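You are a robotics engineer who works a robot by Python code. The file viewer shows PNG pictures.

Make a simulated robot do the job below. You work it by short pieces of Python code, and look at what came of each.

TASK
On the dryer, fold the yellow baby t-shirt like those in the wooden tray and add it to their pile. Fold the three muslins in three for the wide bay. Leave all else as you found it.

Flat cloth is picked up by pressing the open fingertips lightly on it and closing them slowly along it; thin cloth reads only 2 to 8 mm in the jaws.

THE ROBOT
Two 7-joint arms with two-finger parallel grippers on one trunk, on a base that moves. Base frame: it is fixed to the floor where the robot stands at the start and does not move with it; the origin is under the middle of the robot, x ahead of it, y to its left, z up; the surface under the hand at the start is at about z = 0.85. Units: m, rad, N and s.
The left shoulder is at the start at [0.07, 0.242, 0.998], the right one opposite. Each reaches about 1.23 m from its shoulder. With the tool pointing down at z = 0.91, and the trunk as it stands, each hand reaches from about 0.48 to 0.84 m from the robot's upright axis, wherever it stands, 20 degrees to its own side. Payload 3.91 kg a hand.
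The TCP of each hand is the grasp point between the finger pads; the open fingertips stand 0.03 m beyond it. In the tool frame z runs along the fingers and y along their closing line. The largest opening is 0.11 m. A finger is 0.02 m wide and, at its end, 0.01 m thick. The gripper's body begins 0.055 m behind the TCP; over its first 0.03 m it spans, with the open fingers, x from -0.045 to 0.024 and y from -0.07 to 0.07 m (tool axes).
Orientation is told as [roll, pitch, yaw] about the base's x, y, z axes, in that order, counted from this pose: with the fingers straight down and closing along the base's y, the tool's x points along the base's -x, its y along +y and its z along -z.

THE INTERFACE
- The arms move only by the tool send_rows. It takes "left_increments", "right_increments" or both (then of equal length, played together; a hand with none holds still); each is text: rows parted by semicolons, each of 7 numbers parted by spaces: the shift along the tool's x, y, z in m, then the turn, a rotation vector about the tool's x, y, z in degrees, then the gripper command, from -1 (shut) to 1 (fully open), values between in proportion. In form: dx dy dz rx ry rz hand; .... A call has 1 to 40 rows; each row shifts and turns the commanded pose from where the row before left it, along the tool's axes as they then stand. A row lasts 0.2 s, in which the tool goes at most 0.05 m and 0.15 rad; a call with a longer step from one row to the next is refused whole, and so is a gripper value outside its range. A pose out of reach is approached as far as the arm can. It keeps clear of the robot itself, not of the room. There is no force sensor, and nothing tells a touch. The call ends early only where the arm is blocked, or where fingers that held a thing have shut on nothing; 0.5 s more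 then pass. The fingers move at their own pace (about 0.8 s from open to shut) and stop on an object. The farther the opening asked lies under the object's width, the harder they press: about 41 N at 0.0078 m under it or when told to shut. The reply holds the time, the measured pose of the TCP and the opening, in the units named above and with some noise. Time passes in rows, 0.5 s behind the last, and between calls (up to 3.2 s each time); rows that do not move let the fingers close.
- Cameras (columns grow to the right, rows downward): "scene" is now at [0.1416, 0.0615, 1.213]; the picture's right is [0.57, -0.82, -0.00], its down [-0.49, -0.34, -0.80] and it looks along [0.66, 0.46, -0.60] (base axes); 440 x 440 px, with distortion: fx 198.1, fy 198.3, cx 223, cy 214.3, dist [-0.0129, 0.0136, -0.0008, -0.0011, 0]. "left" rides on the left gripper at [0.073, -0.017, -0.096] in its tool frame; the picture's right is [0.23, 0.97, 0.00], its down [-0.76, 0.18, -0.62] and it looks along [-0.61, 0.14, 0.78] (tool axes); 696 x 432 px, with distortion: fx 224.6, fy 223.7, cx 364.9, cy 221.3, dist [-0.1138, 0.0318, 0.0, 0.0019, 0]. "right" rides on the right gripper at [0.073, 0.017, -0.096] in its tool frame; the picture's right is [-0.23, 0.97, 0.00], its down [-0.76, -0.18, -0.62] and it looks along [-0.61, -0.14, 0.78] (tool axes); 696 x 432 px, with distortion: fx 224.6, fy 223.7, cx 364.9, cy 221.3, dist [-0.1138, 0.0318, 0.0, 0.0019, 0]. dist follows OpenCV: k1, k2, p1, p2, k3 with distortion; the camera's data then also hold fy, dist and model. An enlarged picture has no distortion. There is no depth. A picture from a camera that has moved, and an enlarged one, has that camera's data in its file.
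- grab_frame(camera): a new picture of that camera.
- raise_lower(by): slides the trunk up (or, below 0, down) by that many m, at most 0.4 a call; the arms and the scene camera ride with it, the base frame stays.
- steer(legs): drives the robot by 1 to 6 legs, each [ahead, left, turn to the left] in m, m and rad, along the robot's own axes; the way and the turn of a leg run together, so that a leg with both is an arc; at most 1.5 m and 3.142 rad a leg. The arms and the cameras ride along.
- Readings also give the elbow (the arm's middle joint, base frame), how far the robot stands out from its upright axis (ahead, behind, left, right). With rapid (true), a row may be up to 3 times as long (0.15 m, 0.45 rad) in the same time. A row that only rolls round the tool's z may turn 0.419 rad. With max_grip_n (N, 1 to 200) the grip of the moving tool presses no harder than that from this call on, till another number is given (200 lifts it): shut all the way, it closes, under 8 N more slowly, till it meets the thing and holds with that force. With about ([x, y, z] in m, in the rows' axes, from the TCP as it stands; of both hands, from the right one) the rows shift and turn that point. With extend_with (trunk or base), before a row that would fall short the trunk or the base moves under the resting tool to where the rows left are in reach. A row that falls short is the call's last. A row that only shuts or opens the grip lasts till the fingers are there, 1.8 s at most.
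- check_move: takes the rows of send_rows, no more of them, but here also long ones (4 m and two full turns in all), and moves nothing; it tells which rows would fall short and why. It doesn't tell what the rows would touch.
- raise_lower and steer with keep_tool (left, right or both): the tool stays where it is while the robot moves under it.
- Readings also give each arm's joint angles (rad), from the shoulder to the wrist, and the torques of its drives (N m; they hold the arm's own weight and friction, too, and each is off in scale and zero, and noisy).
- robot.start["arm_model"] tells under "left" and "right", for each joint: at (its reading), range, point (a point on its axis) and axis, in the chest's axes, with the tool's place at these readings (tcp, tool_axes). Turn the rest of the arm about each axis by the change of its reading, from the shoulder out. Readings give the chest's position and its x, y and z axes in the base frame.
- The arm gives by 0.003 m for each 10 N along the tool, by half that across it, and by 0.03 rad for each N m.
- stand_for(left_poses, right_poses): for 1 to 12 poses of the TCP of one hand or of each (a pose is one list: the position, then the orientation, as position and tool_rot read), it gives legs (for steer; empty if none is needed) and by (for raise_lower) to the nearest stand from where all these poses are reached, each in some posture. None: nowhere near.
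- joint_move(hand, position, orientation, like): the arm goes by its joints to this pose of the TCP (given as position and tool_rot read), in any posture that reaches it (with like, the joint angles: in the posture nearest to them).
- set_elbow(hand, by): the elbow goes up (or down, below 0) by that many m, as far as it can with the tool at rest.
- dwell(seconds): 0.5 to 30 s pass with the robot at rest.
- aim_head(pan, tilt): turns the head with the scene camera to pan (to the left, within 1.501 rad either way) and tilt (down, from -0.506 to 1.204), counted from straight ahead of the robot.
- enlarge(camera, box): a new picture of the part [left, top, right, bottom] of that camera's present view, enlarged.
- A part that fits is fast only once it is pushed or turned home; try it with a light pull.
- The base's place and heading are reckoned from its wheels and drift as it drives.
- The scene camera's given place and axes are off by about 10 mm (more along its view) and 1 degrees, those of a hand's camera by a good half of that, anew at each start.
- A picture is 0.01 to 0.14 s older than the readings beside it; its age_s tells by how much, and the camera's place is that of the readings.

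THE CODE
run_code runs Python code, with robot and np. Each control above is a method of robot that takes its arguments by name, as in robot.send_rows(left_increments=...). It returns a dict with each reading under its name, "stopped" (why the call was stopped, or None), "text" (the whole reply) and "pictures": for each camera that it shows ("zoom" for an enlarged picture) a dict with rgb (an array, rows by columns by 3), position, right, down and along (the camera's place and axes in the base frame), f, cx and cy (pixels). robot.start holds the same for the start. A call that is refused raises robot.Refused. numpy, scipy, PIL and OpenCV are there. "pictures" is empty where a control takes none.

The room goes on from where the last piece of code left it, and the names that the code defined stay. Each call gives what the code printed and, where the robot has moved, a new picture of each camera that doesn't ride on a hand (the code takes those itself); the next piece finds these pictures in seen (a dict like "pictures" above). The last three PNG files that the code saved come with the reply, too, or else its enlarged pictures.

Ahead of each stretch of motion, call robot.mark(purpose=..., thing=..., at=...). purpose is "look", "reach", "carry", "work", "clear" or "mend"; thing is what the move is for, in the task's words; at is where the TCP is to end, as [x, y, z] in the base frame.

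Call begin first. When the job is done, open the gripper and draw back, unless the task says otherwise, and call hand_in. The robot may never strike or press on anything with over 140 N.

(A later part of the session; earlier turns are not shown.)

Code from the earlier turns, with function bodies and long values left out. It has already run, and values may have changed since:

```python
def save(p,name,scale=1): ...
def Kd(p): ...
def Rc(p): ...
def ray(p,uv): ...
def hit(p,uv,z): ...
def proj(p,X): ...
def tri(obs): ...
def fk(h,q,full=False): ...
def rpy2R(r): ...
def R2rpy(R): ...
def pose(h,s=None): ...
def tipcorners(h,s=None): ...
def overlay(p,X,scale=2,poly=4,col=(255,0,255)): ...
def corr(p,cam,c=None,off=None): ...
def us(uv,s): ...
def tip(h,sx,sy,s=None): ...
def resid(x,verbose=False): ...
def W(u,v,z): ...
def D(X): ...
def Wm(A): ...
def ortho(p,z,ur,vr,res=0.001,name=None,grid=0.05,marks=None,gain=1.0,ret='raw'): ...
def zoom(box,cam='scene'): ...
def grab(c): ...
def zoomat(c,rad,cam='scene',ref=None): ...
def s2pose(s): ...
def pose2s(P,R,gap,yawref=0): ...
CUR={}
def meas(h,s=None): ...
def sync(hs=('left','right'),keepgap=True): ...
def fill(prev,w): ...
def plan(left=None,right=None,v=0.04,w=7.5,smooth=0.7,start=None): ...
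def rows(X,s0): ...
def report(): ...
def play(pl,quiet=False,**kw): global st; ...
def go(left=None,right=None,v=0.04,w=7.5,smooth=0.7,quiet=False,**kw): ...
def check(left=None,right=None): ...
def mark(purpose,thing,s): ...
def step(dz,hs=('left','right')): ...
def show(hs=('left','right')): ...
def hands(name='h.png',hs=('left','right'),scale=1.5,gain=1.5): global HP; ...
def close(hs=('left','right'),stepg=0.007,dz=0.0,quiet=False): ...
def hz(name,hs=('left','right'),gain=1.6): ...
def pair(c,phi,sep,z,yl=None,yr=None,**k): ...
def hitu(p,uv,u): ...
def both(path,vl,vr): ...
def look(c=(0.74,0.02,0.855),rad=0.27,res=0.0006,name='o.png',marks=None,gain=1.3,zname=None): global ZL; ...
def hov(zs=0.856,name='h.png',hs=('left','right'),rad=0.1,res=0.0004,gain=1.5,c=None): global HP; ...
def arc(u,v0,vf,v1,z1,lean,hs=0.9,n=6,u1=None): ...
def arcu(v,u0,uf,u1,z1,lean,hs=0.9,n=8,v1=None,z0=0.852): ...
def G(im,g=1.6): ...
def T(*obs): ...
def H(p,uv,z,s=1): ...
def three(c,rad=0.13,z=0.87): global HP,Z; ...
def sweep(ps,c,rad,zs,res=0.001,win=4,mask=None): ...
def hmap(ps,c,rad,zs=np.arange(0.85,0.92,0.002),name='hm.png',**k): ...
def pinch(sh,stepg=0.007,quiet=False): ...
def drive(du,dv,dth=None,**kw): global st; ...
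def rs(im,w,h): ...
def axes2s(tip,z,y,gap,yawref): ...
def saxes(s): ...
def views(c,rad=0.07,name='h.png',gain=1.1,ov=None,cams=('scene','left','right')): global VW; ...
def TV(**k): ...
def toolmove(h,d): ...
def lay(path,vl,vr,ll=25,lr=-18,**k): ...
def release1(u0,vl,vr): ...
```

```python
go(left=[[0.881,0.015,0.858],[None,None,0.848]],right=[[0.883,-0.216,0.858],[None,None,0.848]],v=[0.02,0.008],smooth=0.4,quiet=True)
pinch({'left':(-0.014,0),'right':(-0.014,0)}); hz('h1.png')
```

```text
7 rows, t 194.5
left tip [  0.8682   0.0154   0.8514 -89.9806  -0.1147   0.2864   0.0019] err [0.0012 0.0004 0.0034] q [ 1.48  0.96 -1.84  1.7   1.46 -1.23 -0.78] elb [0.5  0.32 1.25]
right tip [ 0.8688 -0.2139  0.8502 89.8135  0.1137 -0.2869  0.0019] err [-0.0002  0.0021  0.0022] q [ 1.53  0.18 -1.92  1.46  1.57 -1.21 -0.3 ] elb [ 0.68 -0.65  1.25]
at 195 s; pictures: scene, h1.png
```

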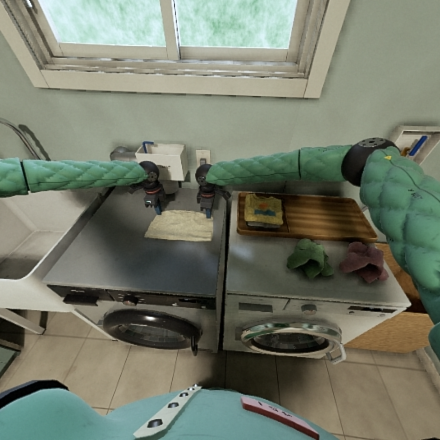

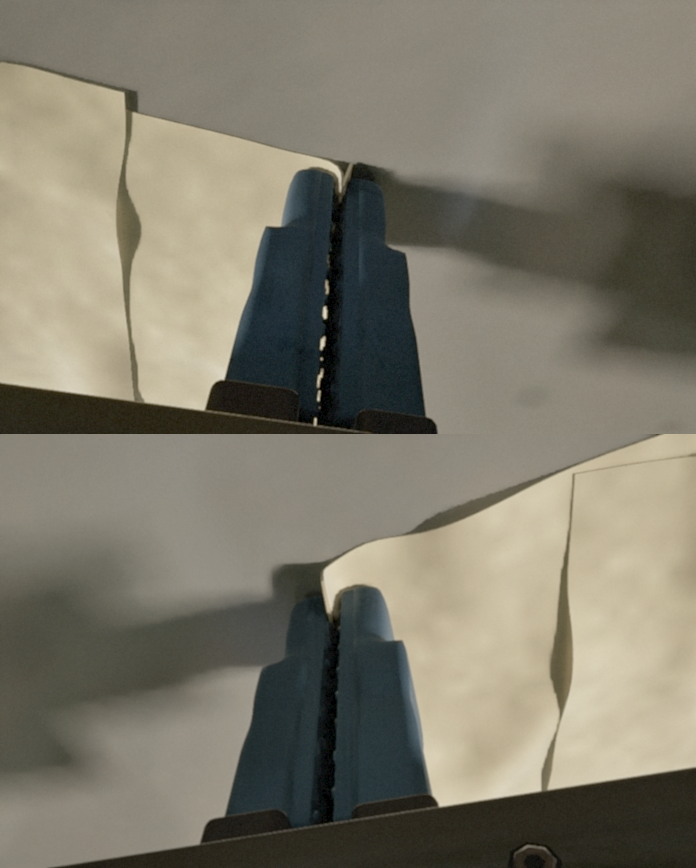

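```python
mark('work','cream muslin',[0.763,0.02,0.864,-90,-22])
go(left=arcu(0.015,0.867,0.813,0.762,0.864,-22,0.85,n=6,v1=0.019),right=arcu(-0.216,0.869,0.813,0.763,0.864,-22,0.85,n=6,v1=-0.22),v=0.018,smooth=0.5)
look(c=(0.79,-0.10,0.857),rad=0.17,res=0.0004); hands(gain=1.2)
```

```text
11 rows, t 197.1
left tip [  0.7623   0.0192   0.8653 -90.0616 -22.2878   0.2003   0.0019] err [0.0003 0.0002 0.0013] q [ 1.44  1.2  -1.86  2.14  0.92 -1.06 -0.42] elb [0.38 0.39 1.24]
right tip [  0.7621  -0.2187   0.8641  89.7913 -21.7154  -0.0383   0.0019] err [-0.0009  0.0013  0.0001] q [ 1.63  0.22 -2.03  1.9   1.06 -1.2   0.28] elb [ 0.68 -0.67  1.29]
at 197 s; pictures: scene, o.png, h.png
```

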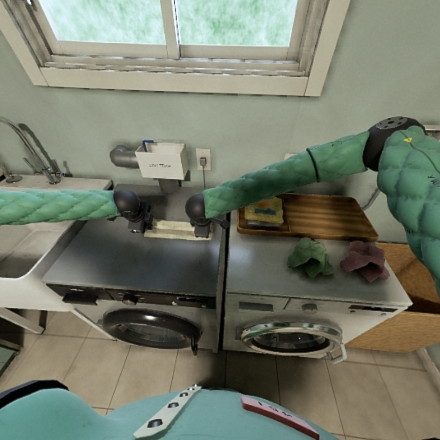

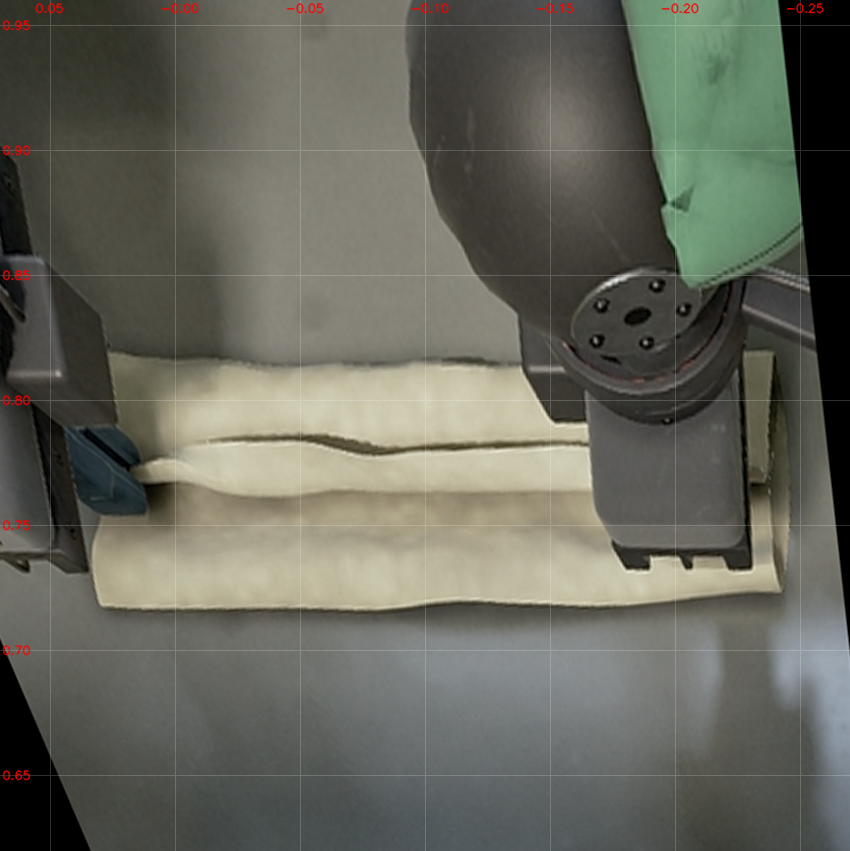

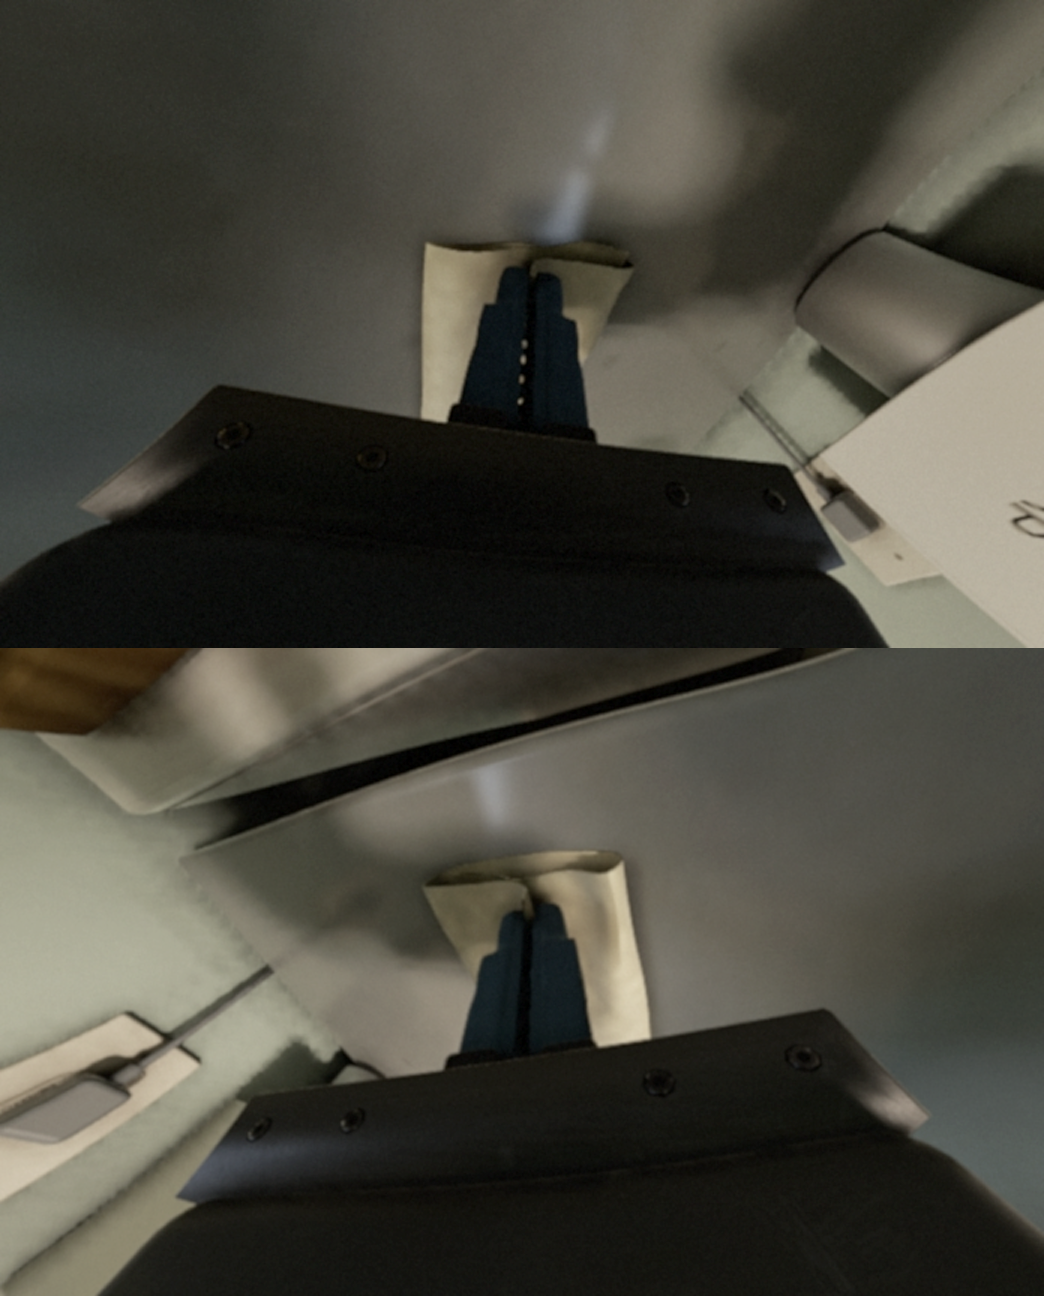

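```python
def release2(u0,vl,vr):
    path=[(u0-0.004,0.861,-22,0.0),(u0-0.016,0.862,-12,0.022),(u0-0.04,0.860,-3,0.024),(u0-0.058,0.866,0,0.026),(u0-0.055,0.895,0,0.032)]
    go(left=[[p[0],vl,p[1],-90,p[2],0,p[3]] for p in path],right=[[p[0],vr,p[1],90,p[2],0,p[3]] for p in path],v=[0.006,0.007,0.010,0.012,0.02],smooth=0.4,quiet=True)
mark('clear','cream muslin',[0.707,0.019,0.895,-90])
release2(0.762,0.019,-0.22)
look(c=(0.77,-0.10,0.857),rad=0.17,res=0.0004); hands(gain=1.2)
```

```text
at 200 s; pictures: scene, o.png, h.png
```

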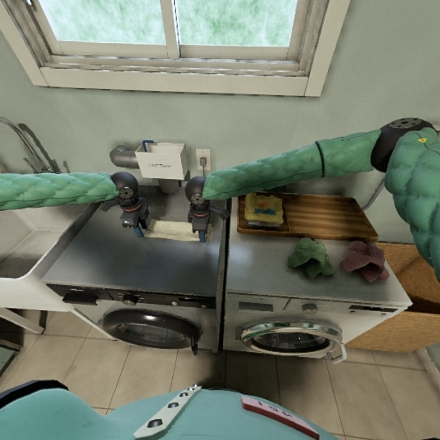

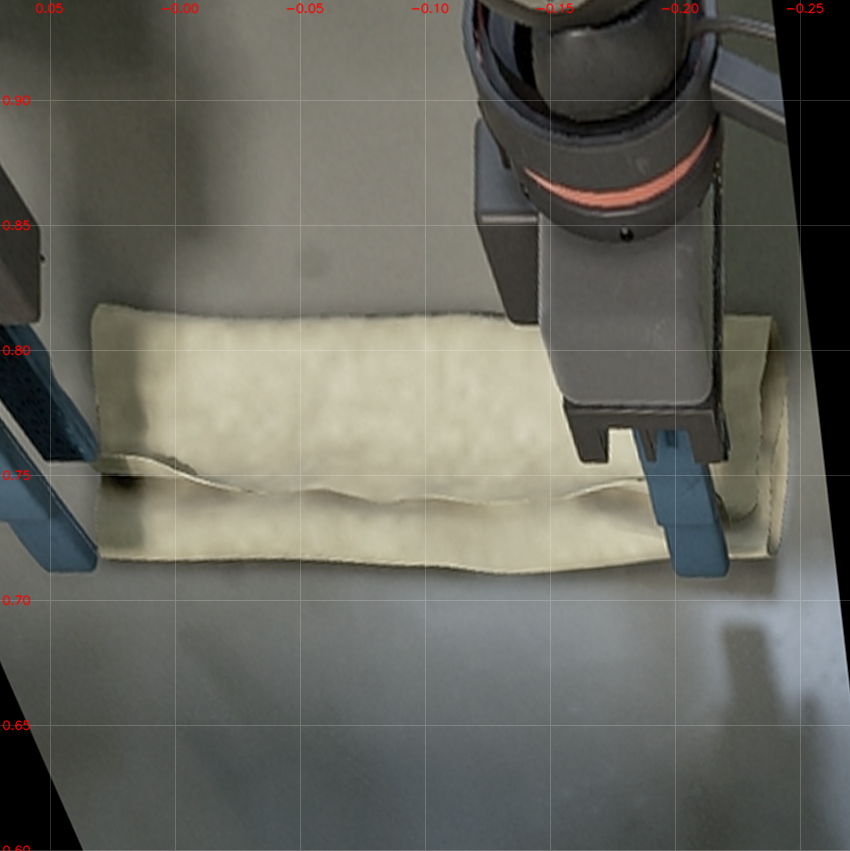

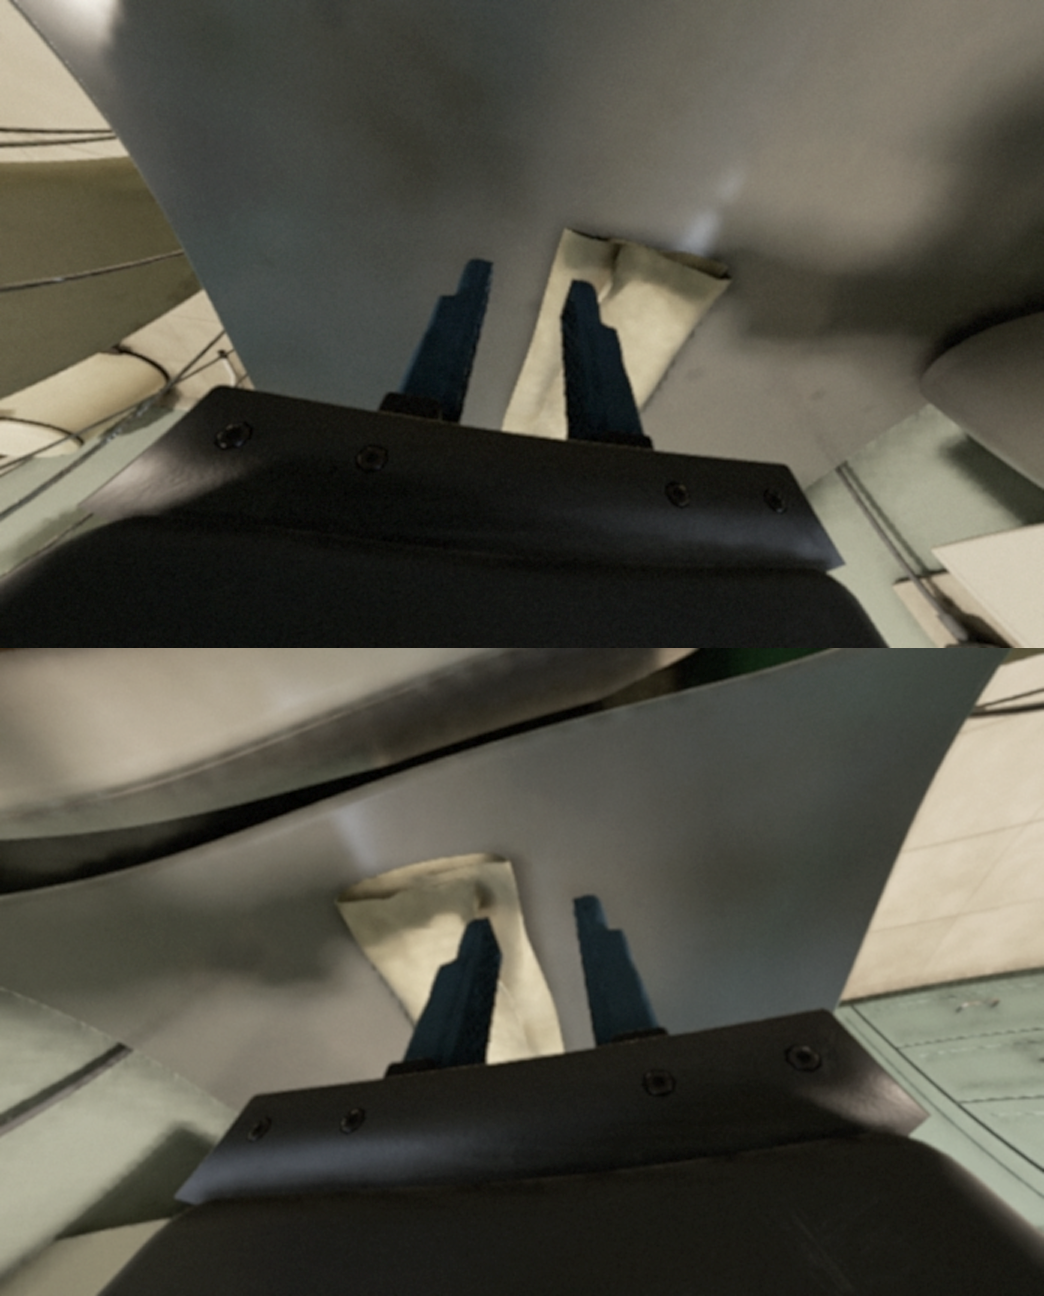

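```python
mark('reach','cream muslin',[0.774,0.021,0.852,0])
go(left=[[0.75,0.022,0.905,-35,0,0,0.034],[0.774,0.021,0.885,0]],right=[[0.75,-0.226,0.905,35,0,0,0.036],[0.774,-0.229,0.885,0]],v=0.025,w=8,smooth=0.6)
hov(0.855,rad=0.08,res=0.00032)
```

```text
13 rows, t 202.8
left tip [ 0.7751  0.022   0.8865  0.0881 -0.0006  0.4011  0.0335] err [0.0011 0.001  0.0015] q [ 1.48  1.11 -1.79  1.96  1.42 -1.3   0.88] elb [0.43 0.37 1.25]
right tip [ 0.7733 -0.2272  0.8849 -0.027   0.1718 -0.2866  0.0356] err [-0.0007  0.0018 -0.0001] q [ 1.58  0.27 -1.9   1.74  1.52 -1.24  1.47] elb [ 0.68 -0.7   1.27]
at 203 s; pictures: scene, h.png
```

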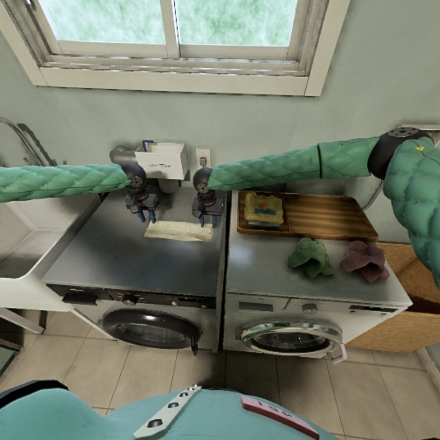

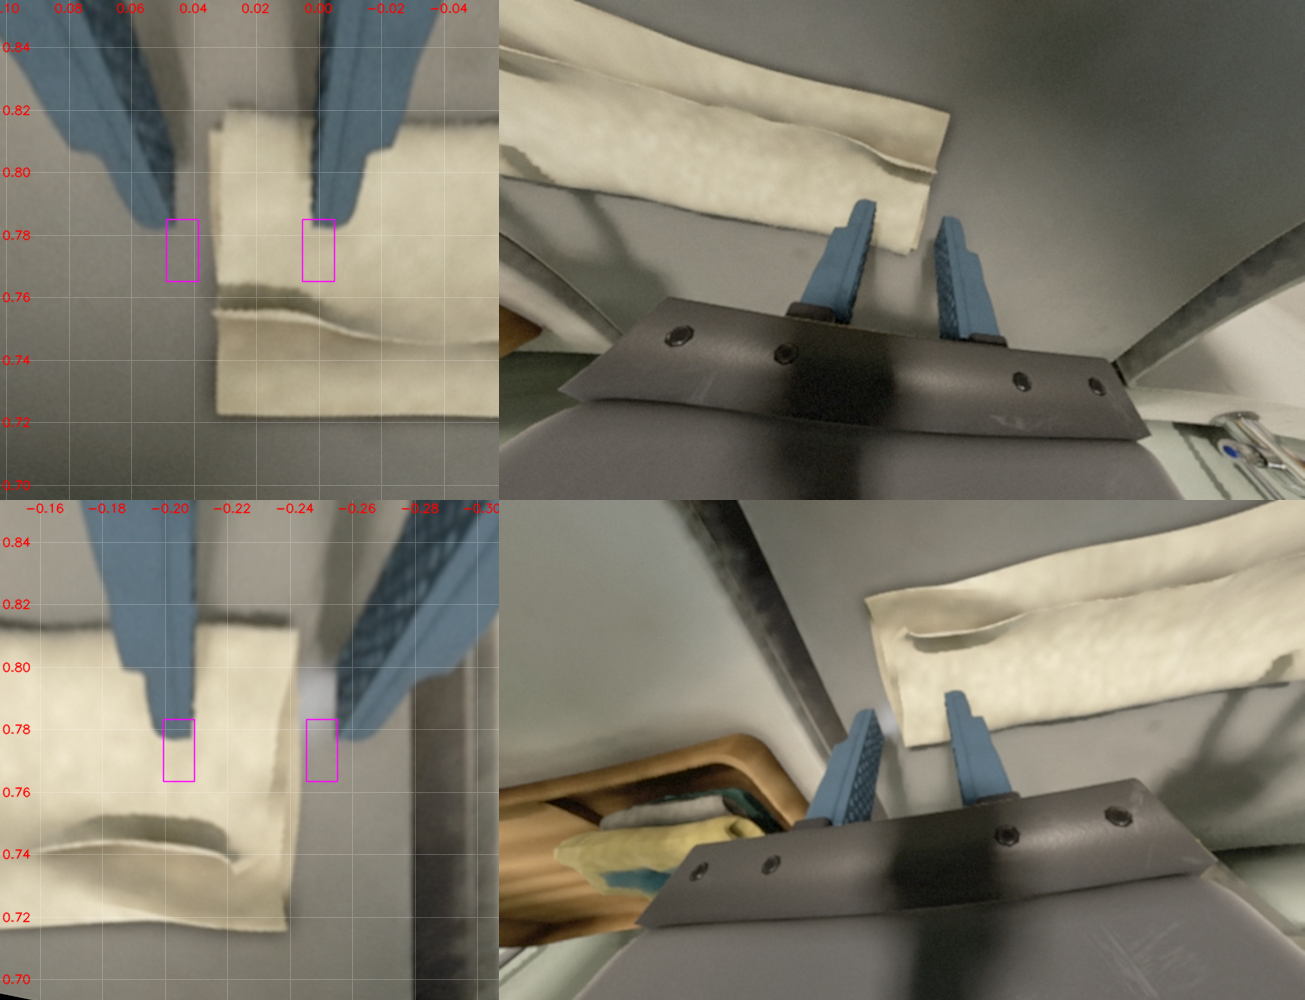

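```python
go(left=[[0.778,0.020,0.860],[0.765,None,0.855],[0.756,None,0.853],[None,None,0.848]],right=[[0.775,-0.229,0.859],[0.76,None,0.854],[0.751,None,0.852],[None,None,0.847]],v=[0.02,0.01,0.008,0.006],smooth=0.4,quiet=True)
pinch({'left':(0,-0.015),'right':(0,0.016)}); hz('h1.png',gain=1.2)
```

```text
8 rows, t 206.2
left tip [ 0.757   0.0055  0.8522  0.3164 -0.2314  0.3998  0.0054] err [0.001  0.0005 0.0042] q [ 1.42  1.09 -1.8   1.97  1.35 -1.26  0.94] elb [0.43 0.36 1.23]
right tip [ 0.7508 -0.211   0.8511 -0.1984 -0.1146  0.0004  0.0065] err [-0.0002  0.002   0.0041] q [ 1.54  0.23 -1.92  1.74  1.46 -1.22  1.52] elb [ 0.68 -0.68  1.25]
at 206 s; pictures: scene, h1.png
```

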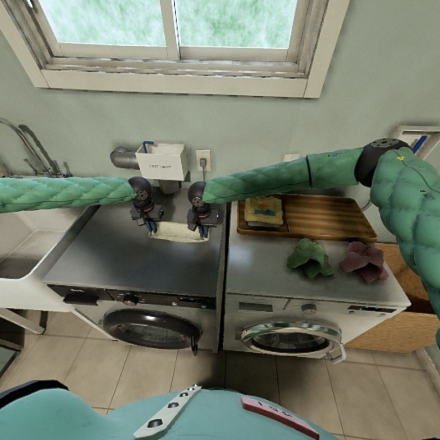

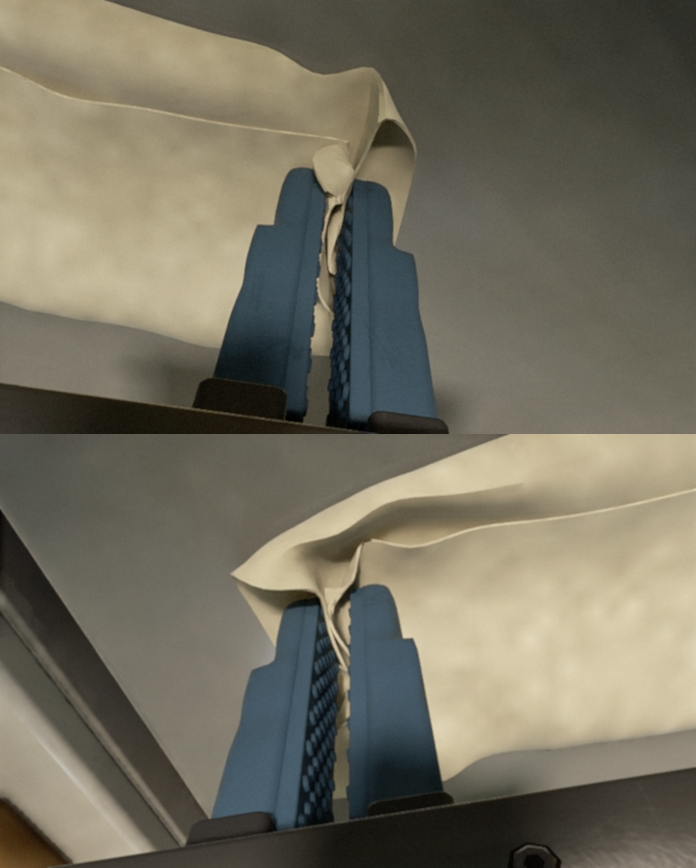

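```python
Zt=zoomat([0.88,-0.66,0.87],0.24); ortho(Zt,0.877,(0.55,1.1),(-0.96,-0.28),0.0006,'o1.png',gain=1.3); save(Zt,'z.png',2.2)
```

```text
at 206 s; pictures: o1.png, z.png
```

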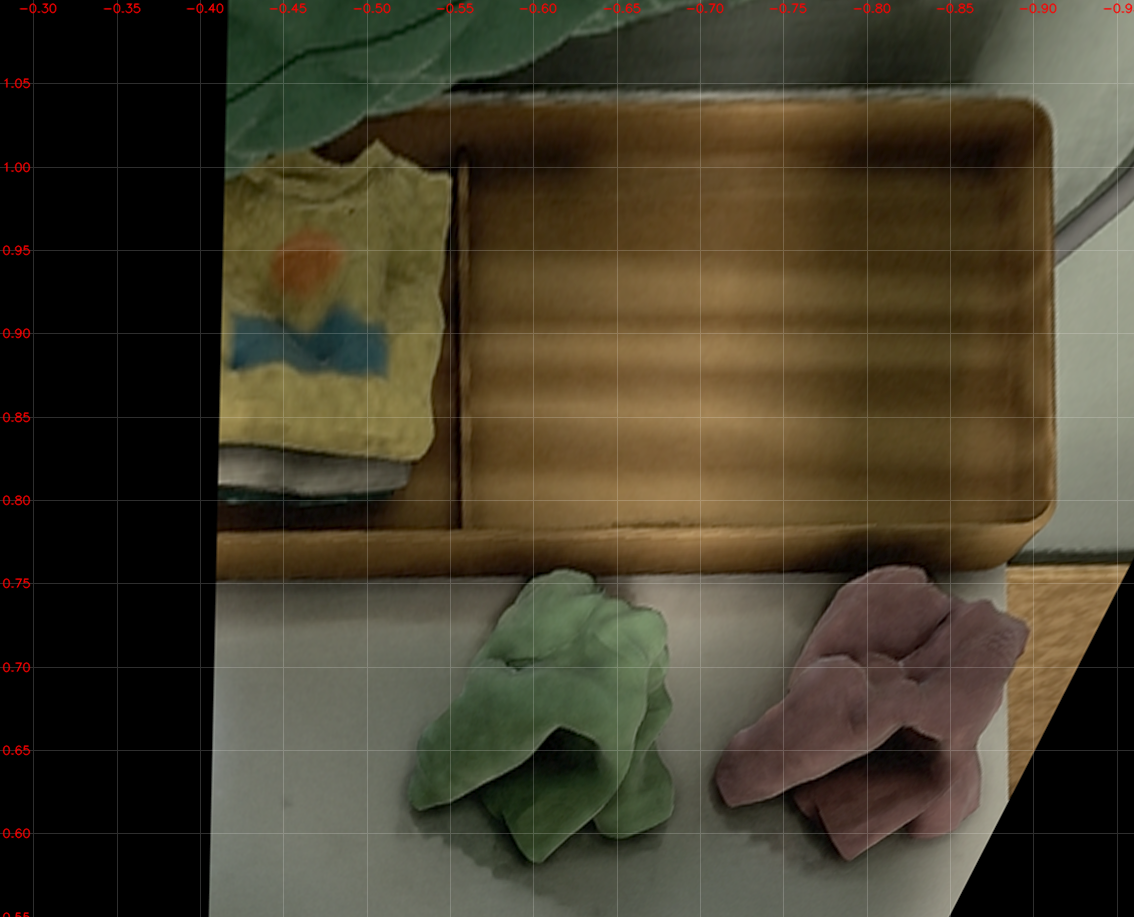

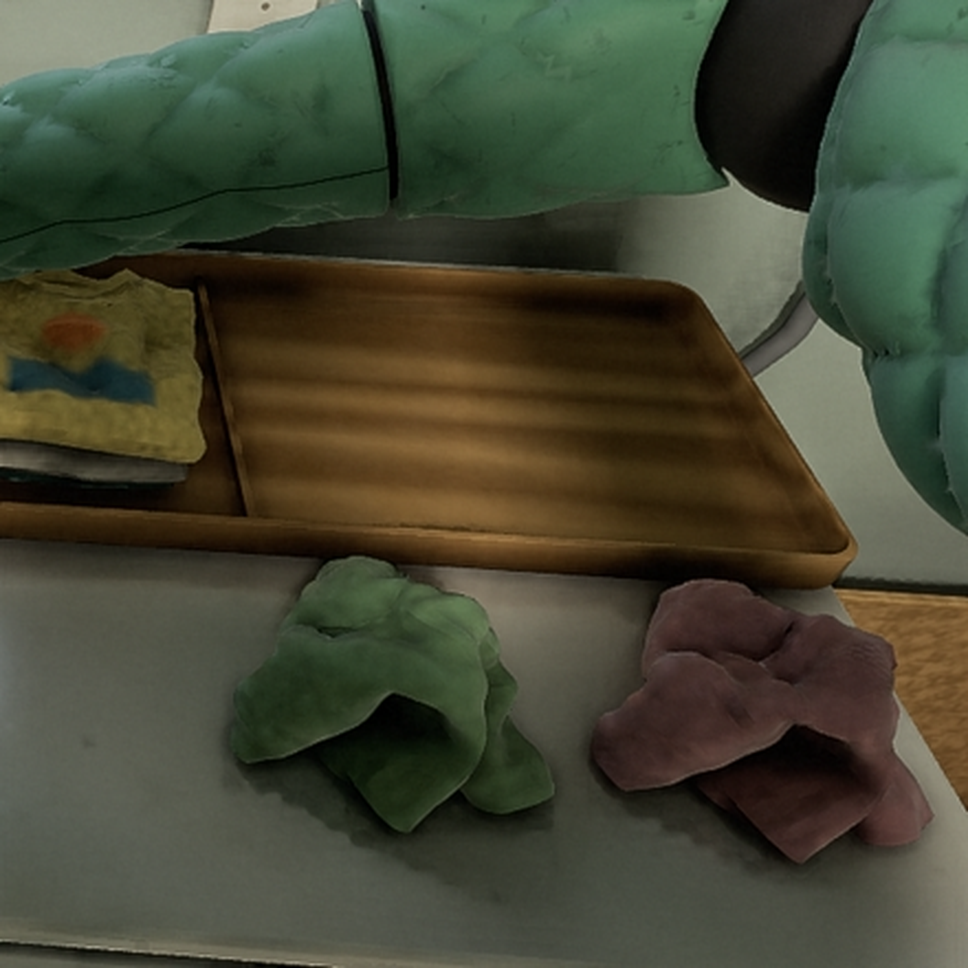

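```python
def carry(path,sep,du=0.0,**k):
    go(left=[[p[0]+du,p[1]+sep/2,p[2]] for p in path],right=[[p[0]-du,p[1]-sep/2,p[2]] for p in path],**k)
check(left=[[0.8,-0.3,1.0],[0.89,-0.623,1.0],[0.89,-0.623,0.86]],right=[[0.8,-0.52,1.0],[0.885,-0.843,1.0],[0.885,-0.843,0.86]])
mark('carry','cream muslin',[0.89,-0.622,0.92,0])
carry([(0.755,-0.105,0.90),(0.78,-0.16,0.985),(0.86,-0.55,1.0),(0.886,-0.72,0.975),(0.888,-0.733,0.925)],0.221,0.002,v=[0.018,0.03,0.042,0.035,0.02],smooth=0.8)
look(c=(0.90,-0.733,0.87),rad=0.2,res=0.00045,zname='z.png'); hands(gain=1.3)
```

```text
every row is in reach
26 rows, t 212.6
left tip [ 0.8925 -0.6218  0.9281 -0.0845 -0.2861  0.2869  0.0022] err [0.0025 0.0007 0.0031] q [ 1.48 -0.03 -1.69  1.2   1.52 -1.41  1.25] elb [ 0.69 -0.16  1.23]
right tip [ 0.8863 -0.8417  0.9237 -0.1984  0.      0.      0.0022] err [ 0.0003  0.0018 -0.0013] q [ 1.65  1.05 -1.92  1.59  1.6  -1.28  0.52] elb [ 0.44 -1.04  1.29]
at 213 s; pictures: scene, o.png, z.png, h.png
```

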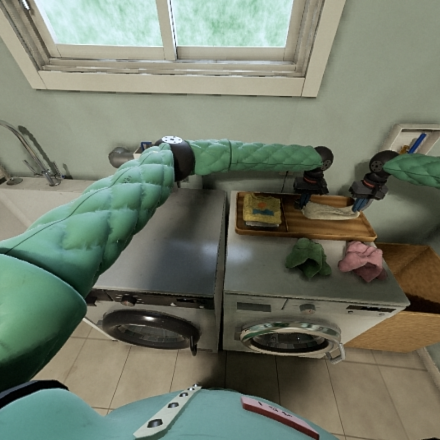

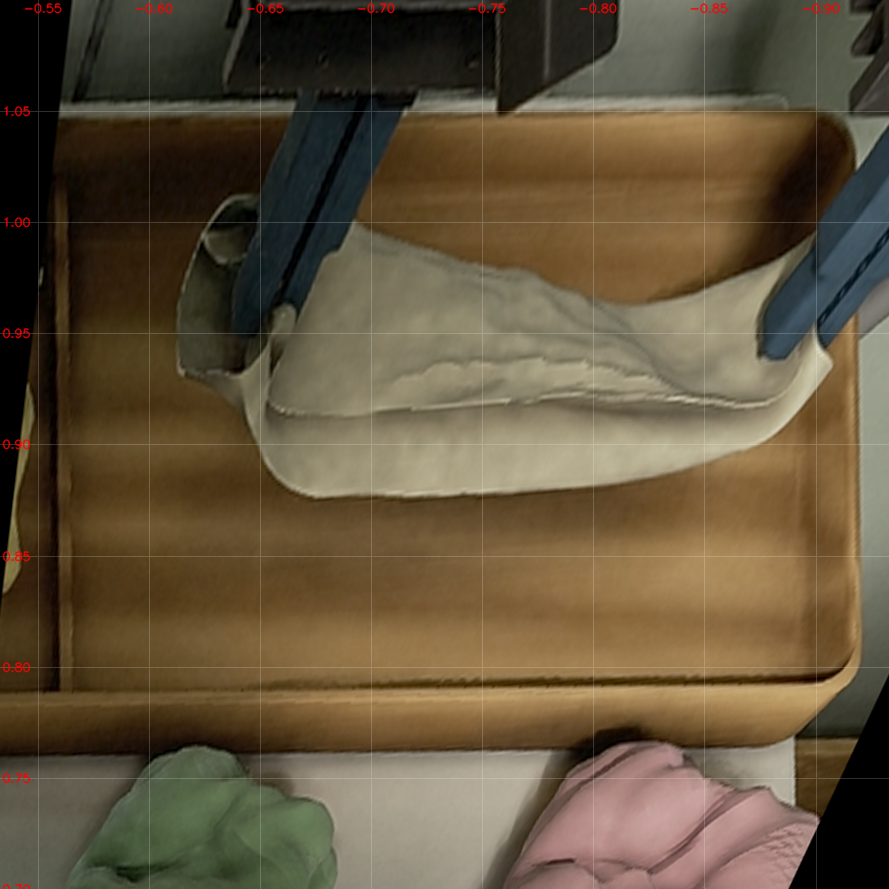

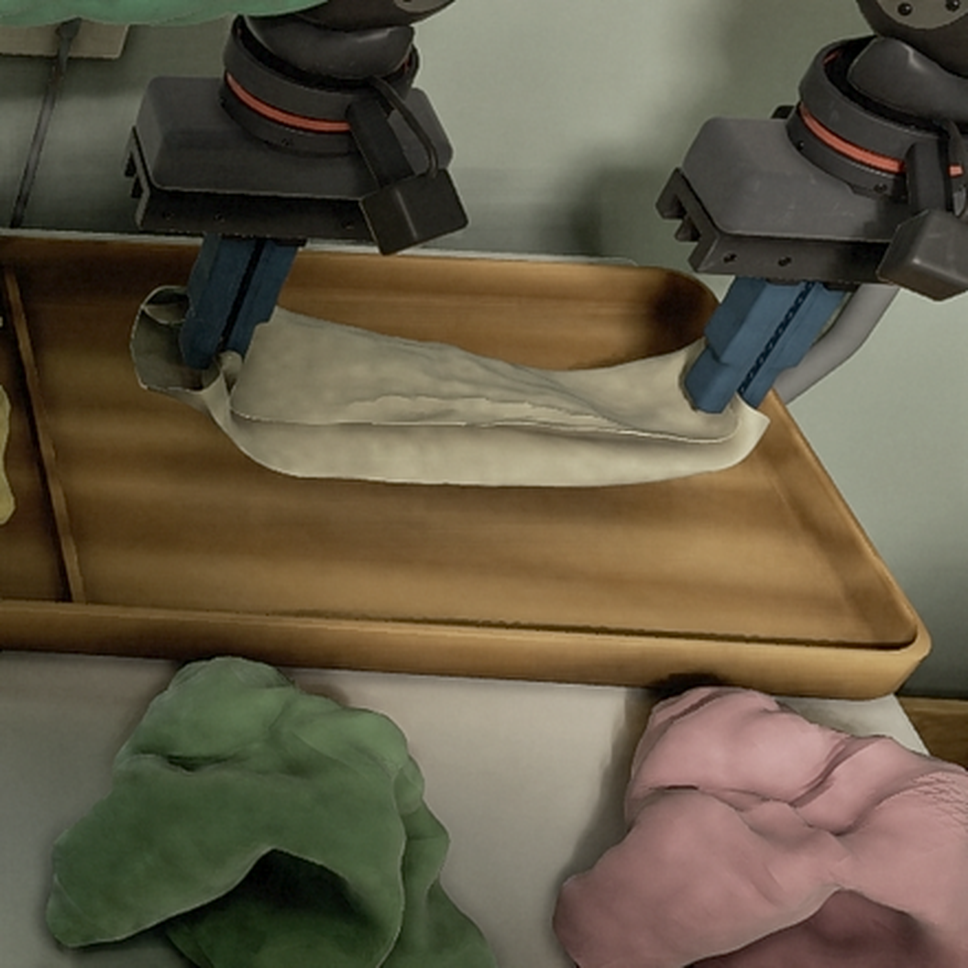

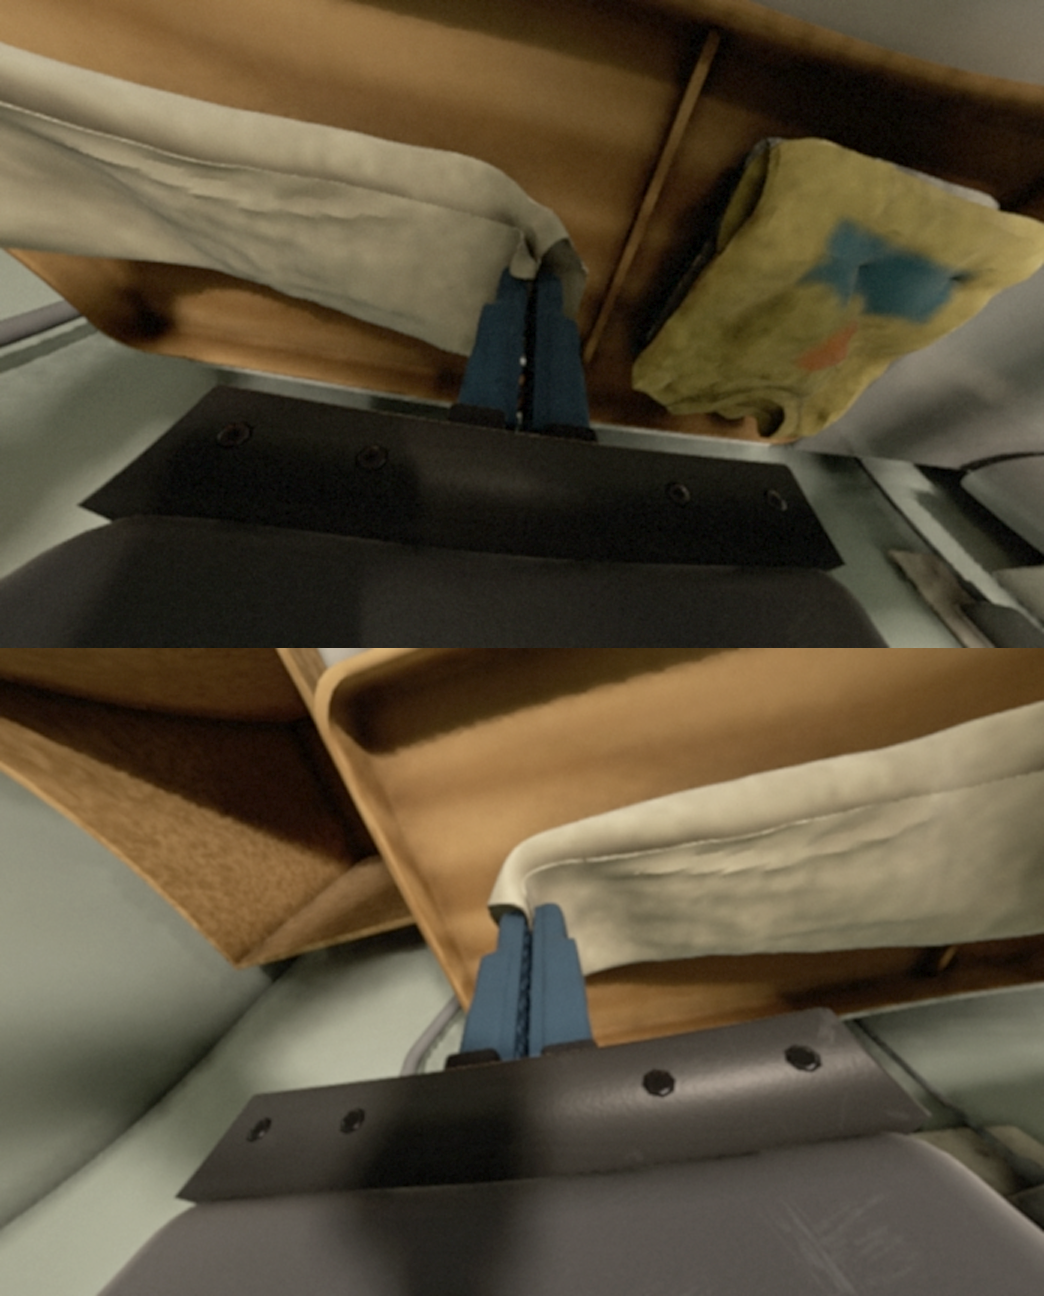

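```python
mark('carry','cream muslin',[0.897,-0.622,0.866,0])
go(left=[[0.893,-0.621,0.885],[0.896,-0.621,0.864]],right=[[0.891,-0.845,0.889],[0.894,-0.845,0.868]],v=0.012,smooth=0.6)
look(c=(0.90,-0.733,0.863),rad=0.2,res=0.00045); hands(gain=1.3)
```

```text
7 rows, t 214.5
left tip [ 0.8988 -0.621   0.8677 -0.0843 -0.2862  0.1723  0.0022] err [0.0028 0.     0.0037] q [ 1.42 -0.05 -1.73  1.14  1.48 -1.36  1.22] elb [ 0.68 -0.17  1.2 ]
right tip [ 0.8941 -0.843   0.8668 -0.1984  0.      0.      0.0022] err [ 0.0001  0.002  -0.0012] q [ 1.58  1.02 -1.94  1.53  1.58 -1.2   0.51] elb [ 0.45 -1.03  1.27]
at 215 s; pictures: scene, o.png, h.png
```

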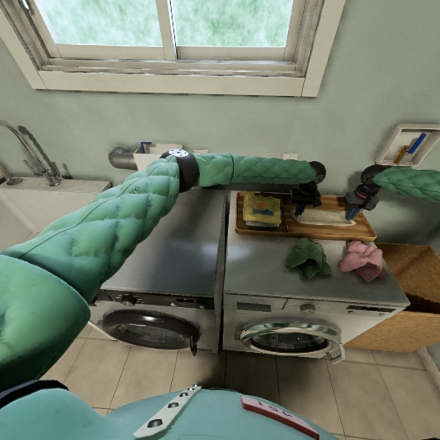

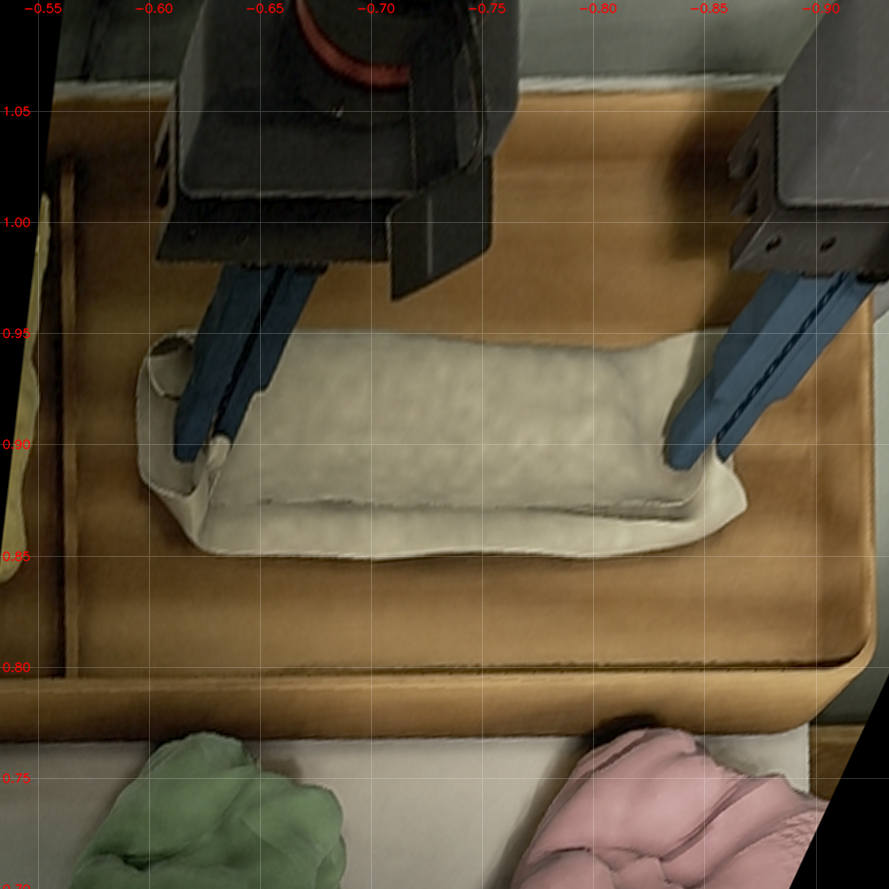

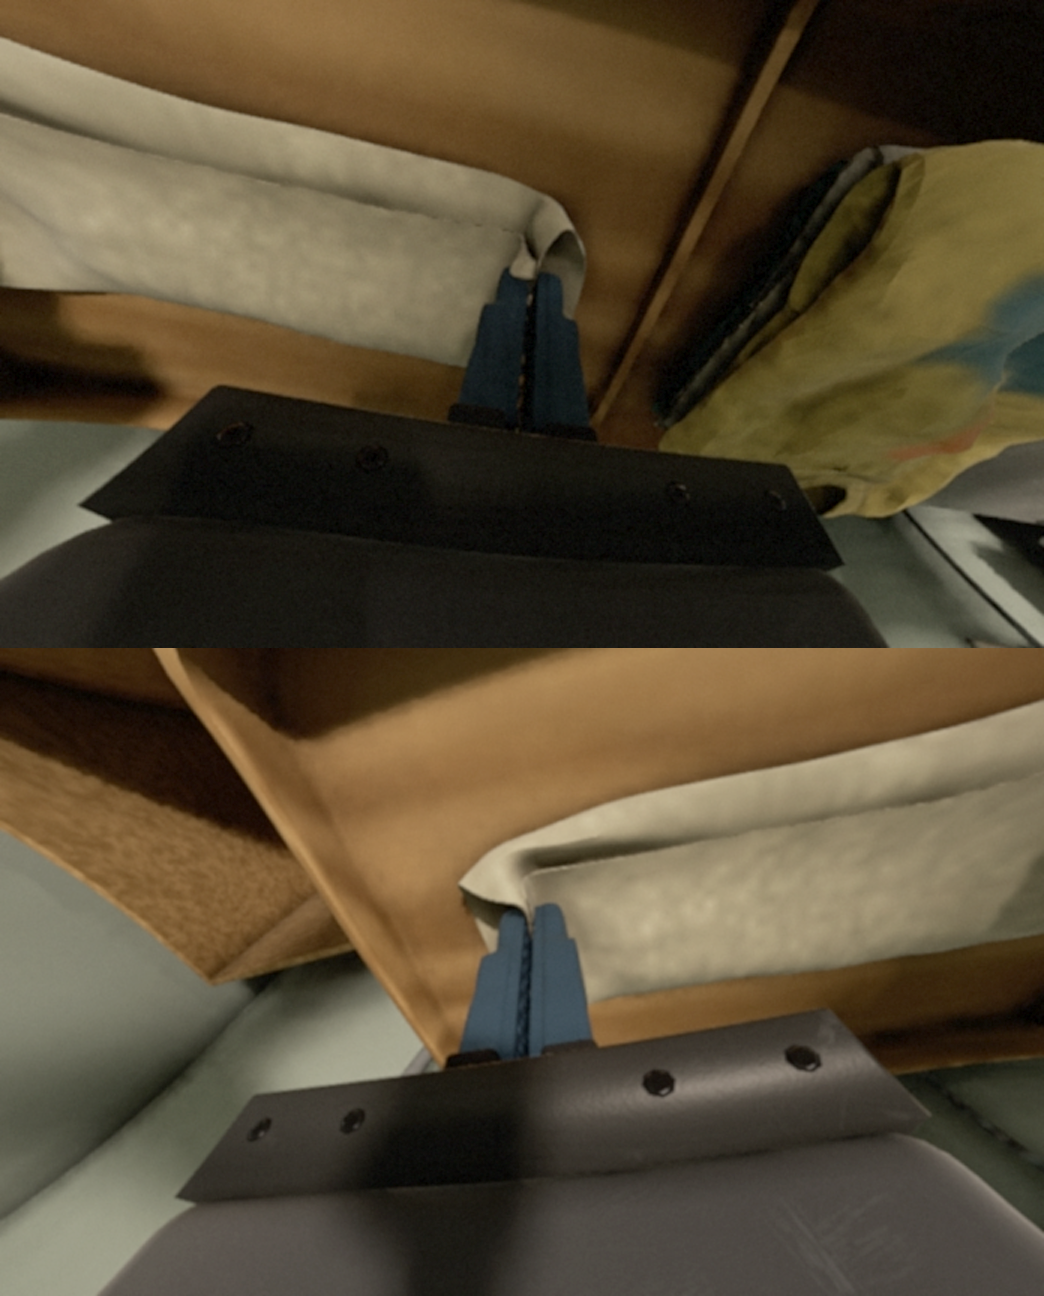

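```python
def release3(z,out=0.028):
    L=CUR['left'].copy(); R=CUR['right'].copy(); oL=(meas('left')-L)[2]; oR=(meas('right')-R)[2]
    ks=[(0.009,z+0.001,0.018),(out,z,0.018),(out+0.002,z+0.02,0.018),(out,z+0.05,0.02)]
    go(left=[[None,L[1]+k[0],k[1]-oL,None,None,None,k[2]] for k in ks],right=[[None,R[1]-k[0],k[1]-oR,None,None,None,k[2]] for k in ks],v=[0.006,0.008,0.012,0.02],smooth=0.35,quiet=True)
mark('clear','cream muslin',[0.897,-0.593,0.915,0])
release3(0.863)
look(c=(0.90,-0.733,0.863),rad=0.2,res=0.00045); hands(gain=1.3)
```

```text
at 217 s; pictures: scene, o.png, h.png
```

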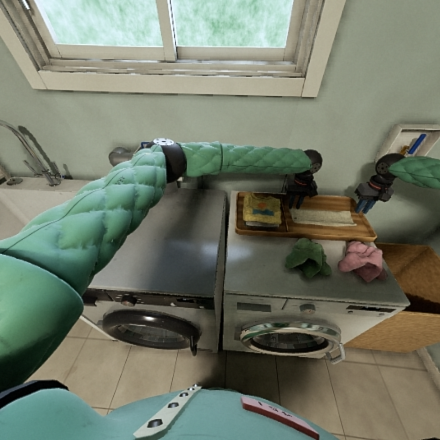

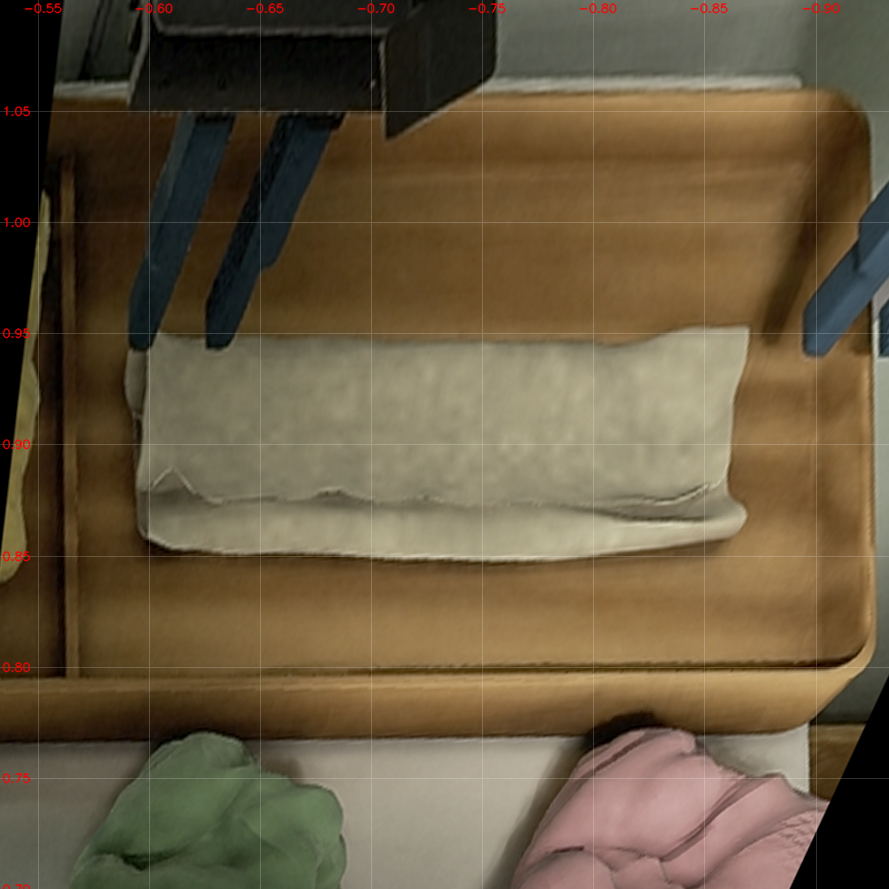

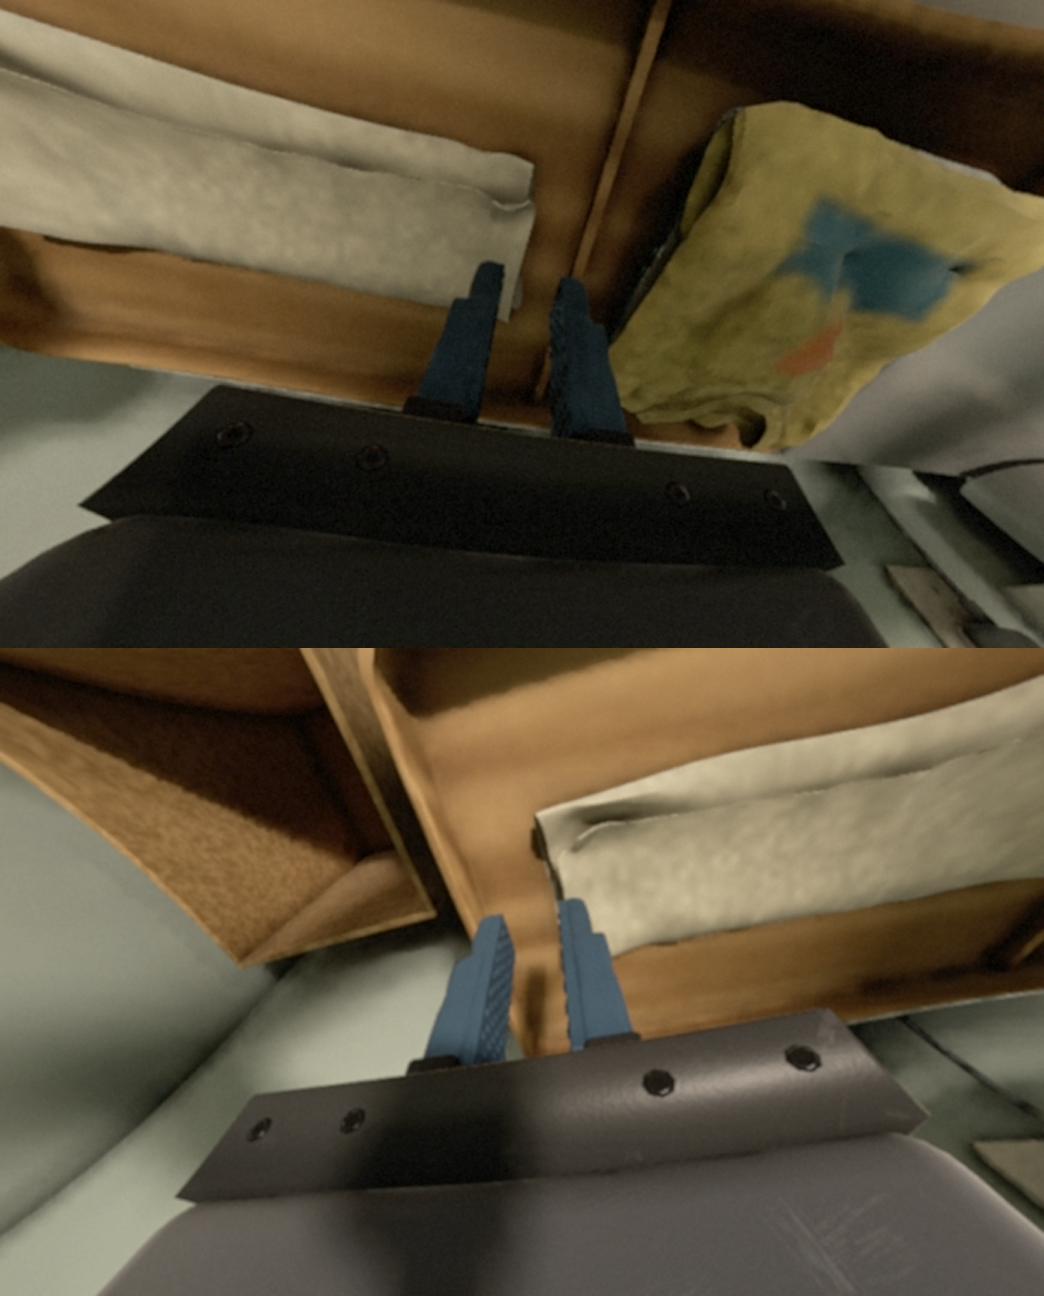

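```python
mark('reach','green muslin',[0.64,-0.68,0.98,70])
go(left=[[0.86,-0.56,0.975,-10],[0.68,-0.47,0.98,-70,0,10,0.036]],right=[[0.85,-0.83,0.975,10],[0.64,-0.70,0.98,70,0,-10,0.036]],v=0.04,w=8)
views([0.665,-0.605,0.87],0.09,gain=1.6)
```

```text
12 rows, t 219.8
left tip [  0.6819  -0.4696   0.9813 -69.8379  -0.362    9.8818   0.034 ] err [0.0019 0.0004 0.0013] q [ 1.53  0.39 -1.67  2.01  1.46 -1.3   0.42] elb [0.67 0.07 1.25]
right tip [  0.6401  -0.6987   0.9787  69.9992   0.1454 -10.0591   0.034 ] err [ 0.0001  0.0013 -0.0013] q [ 1.72  1.33 -1.91  2.26  1.58 -1.26 -0.33] elb [ 0.3  -1.1   1.29]
at 220 s; pictures: scene, h.png
```

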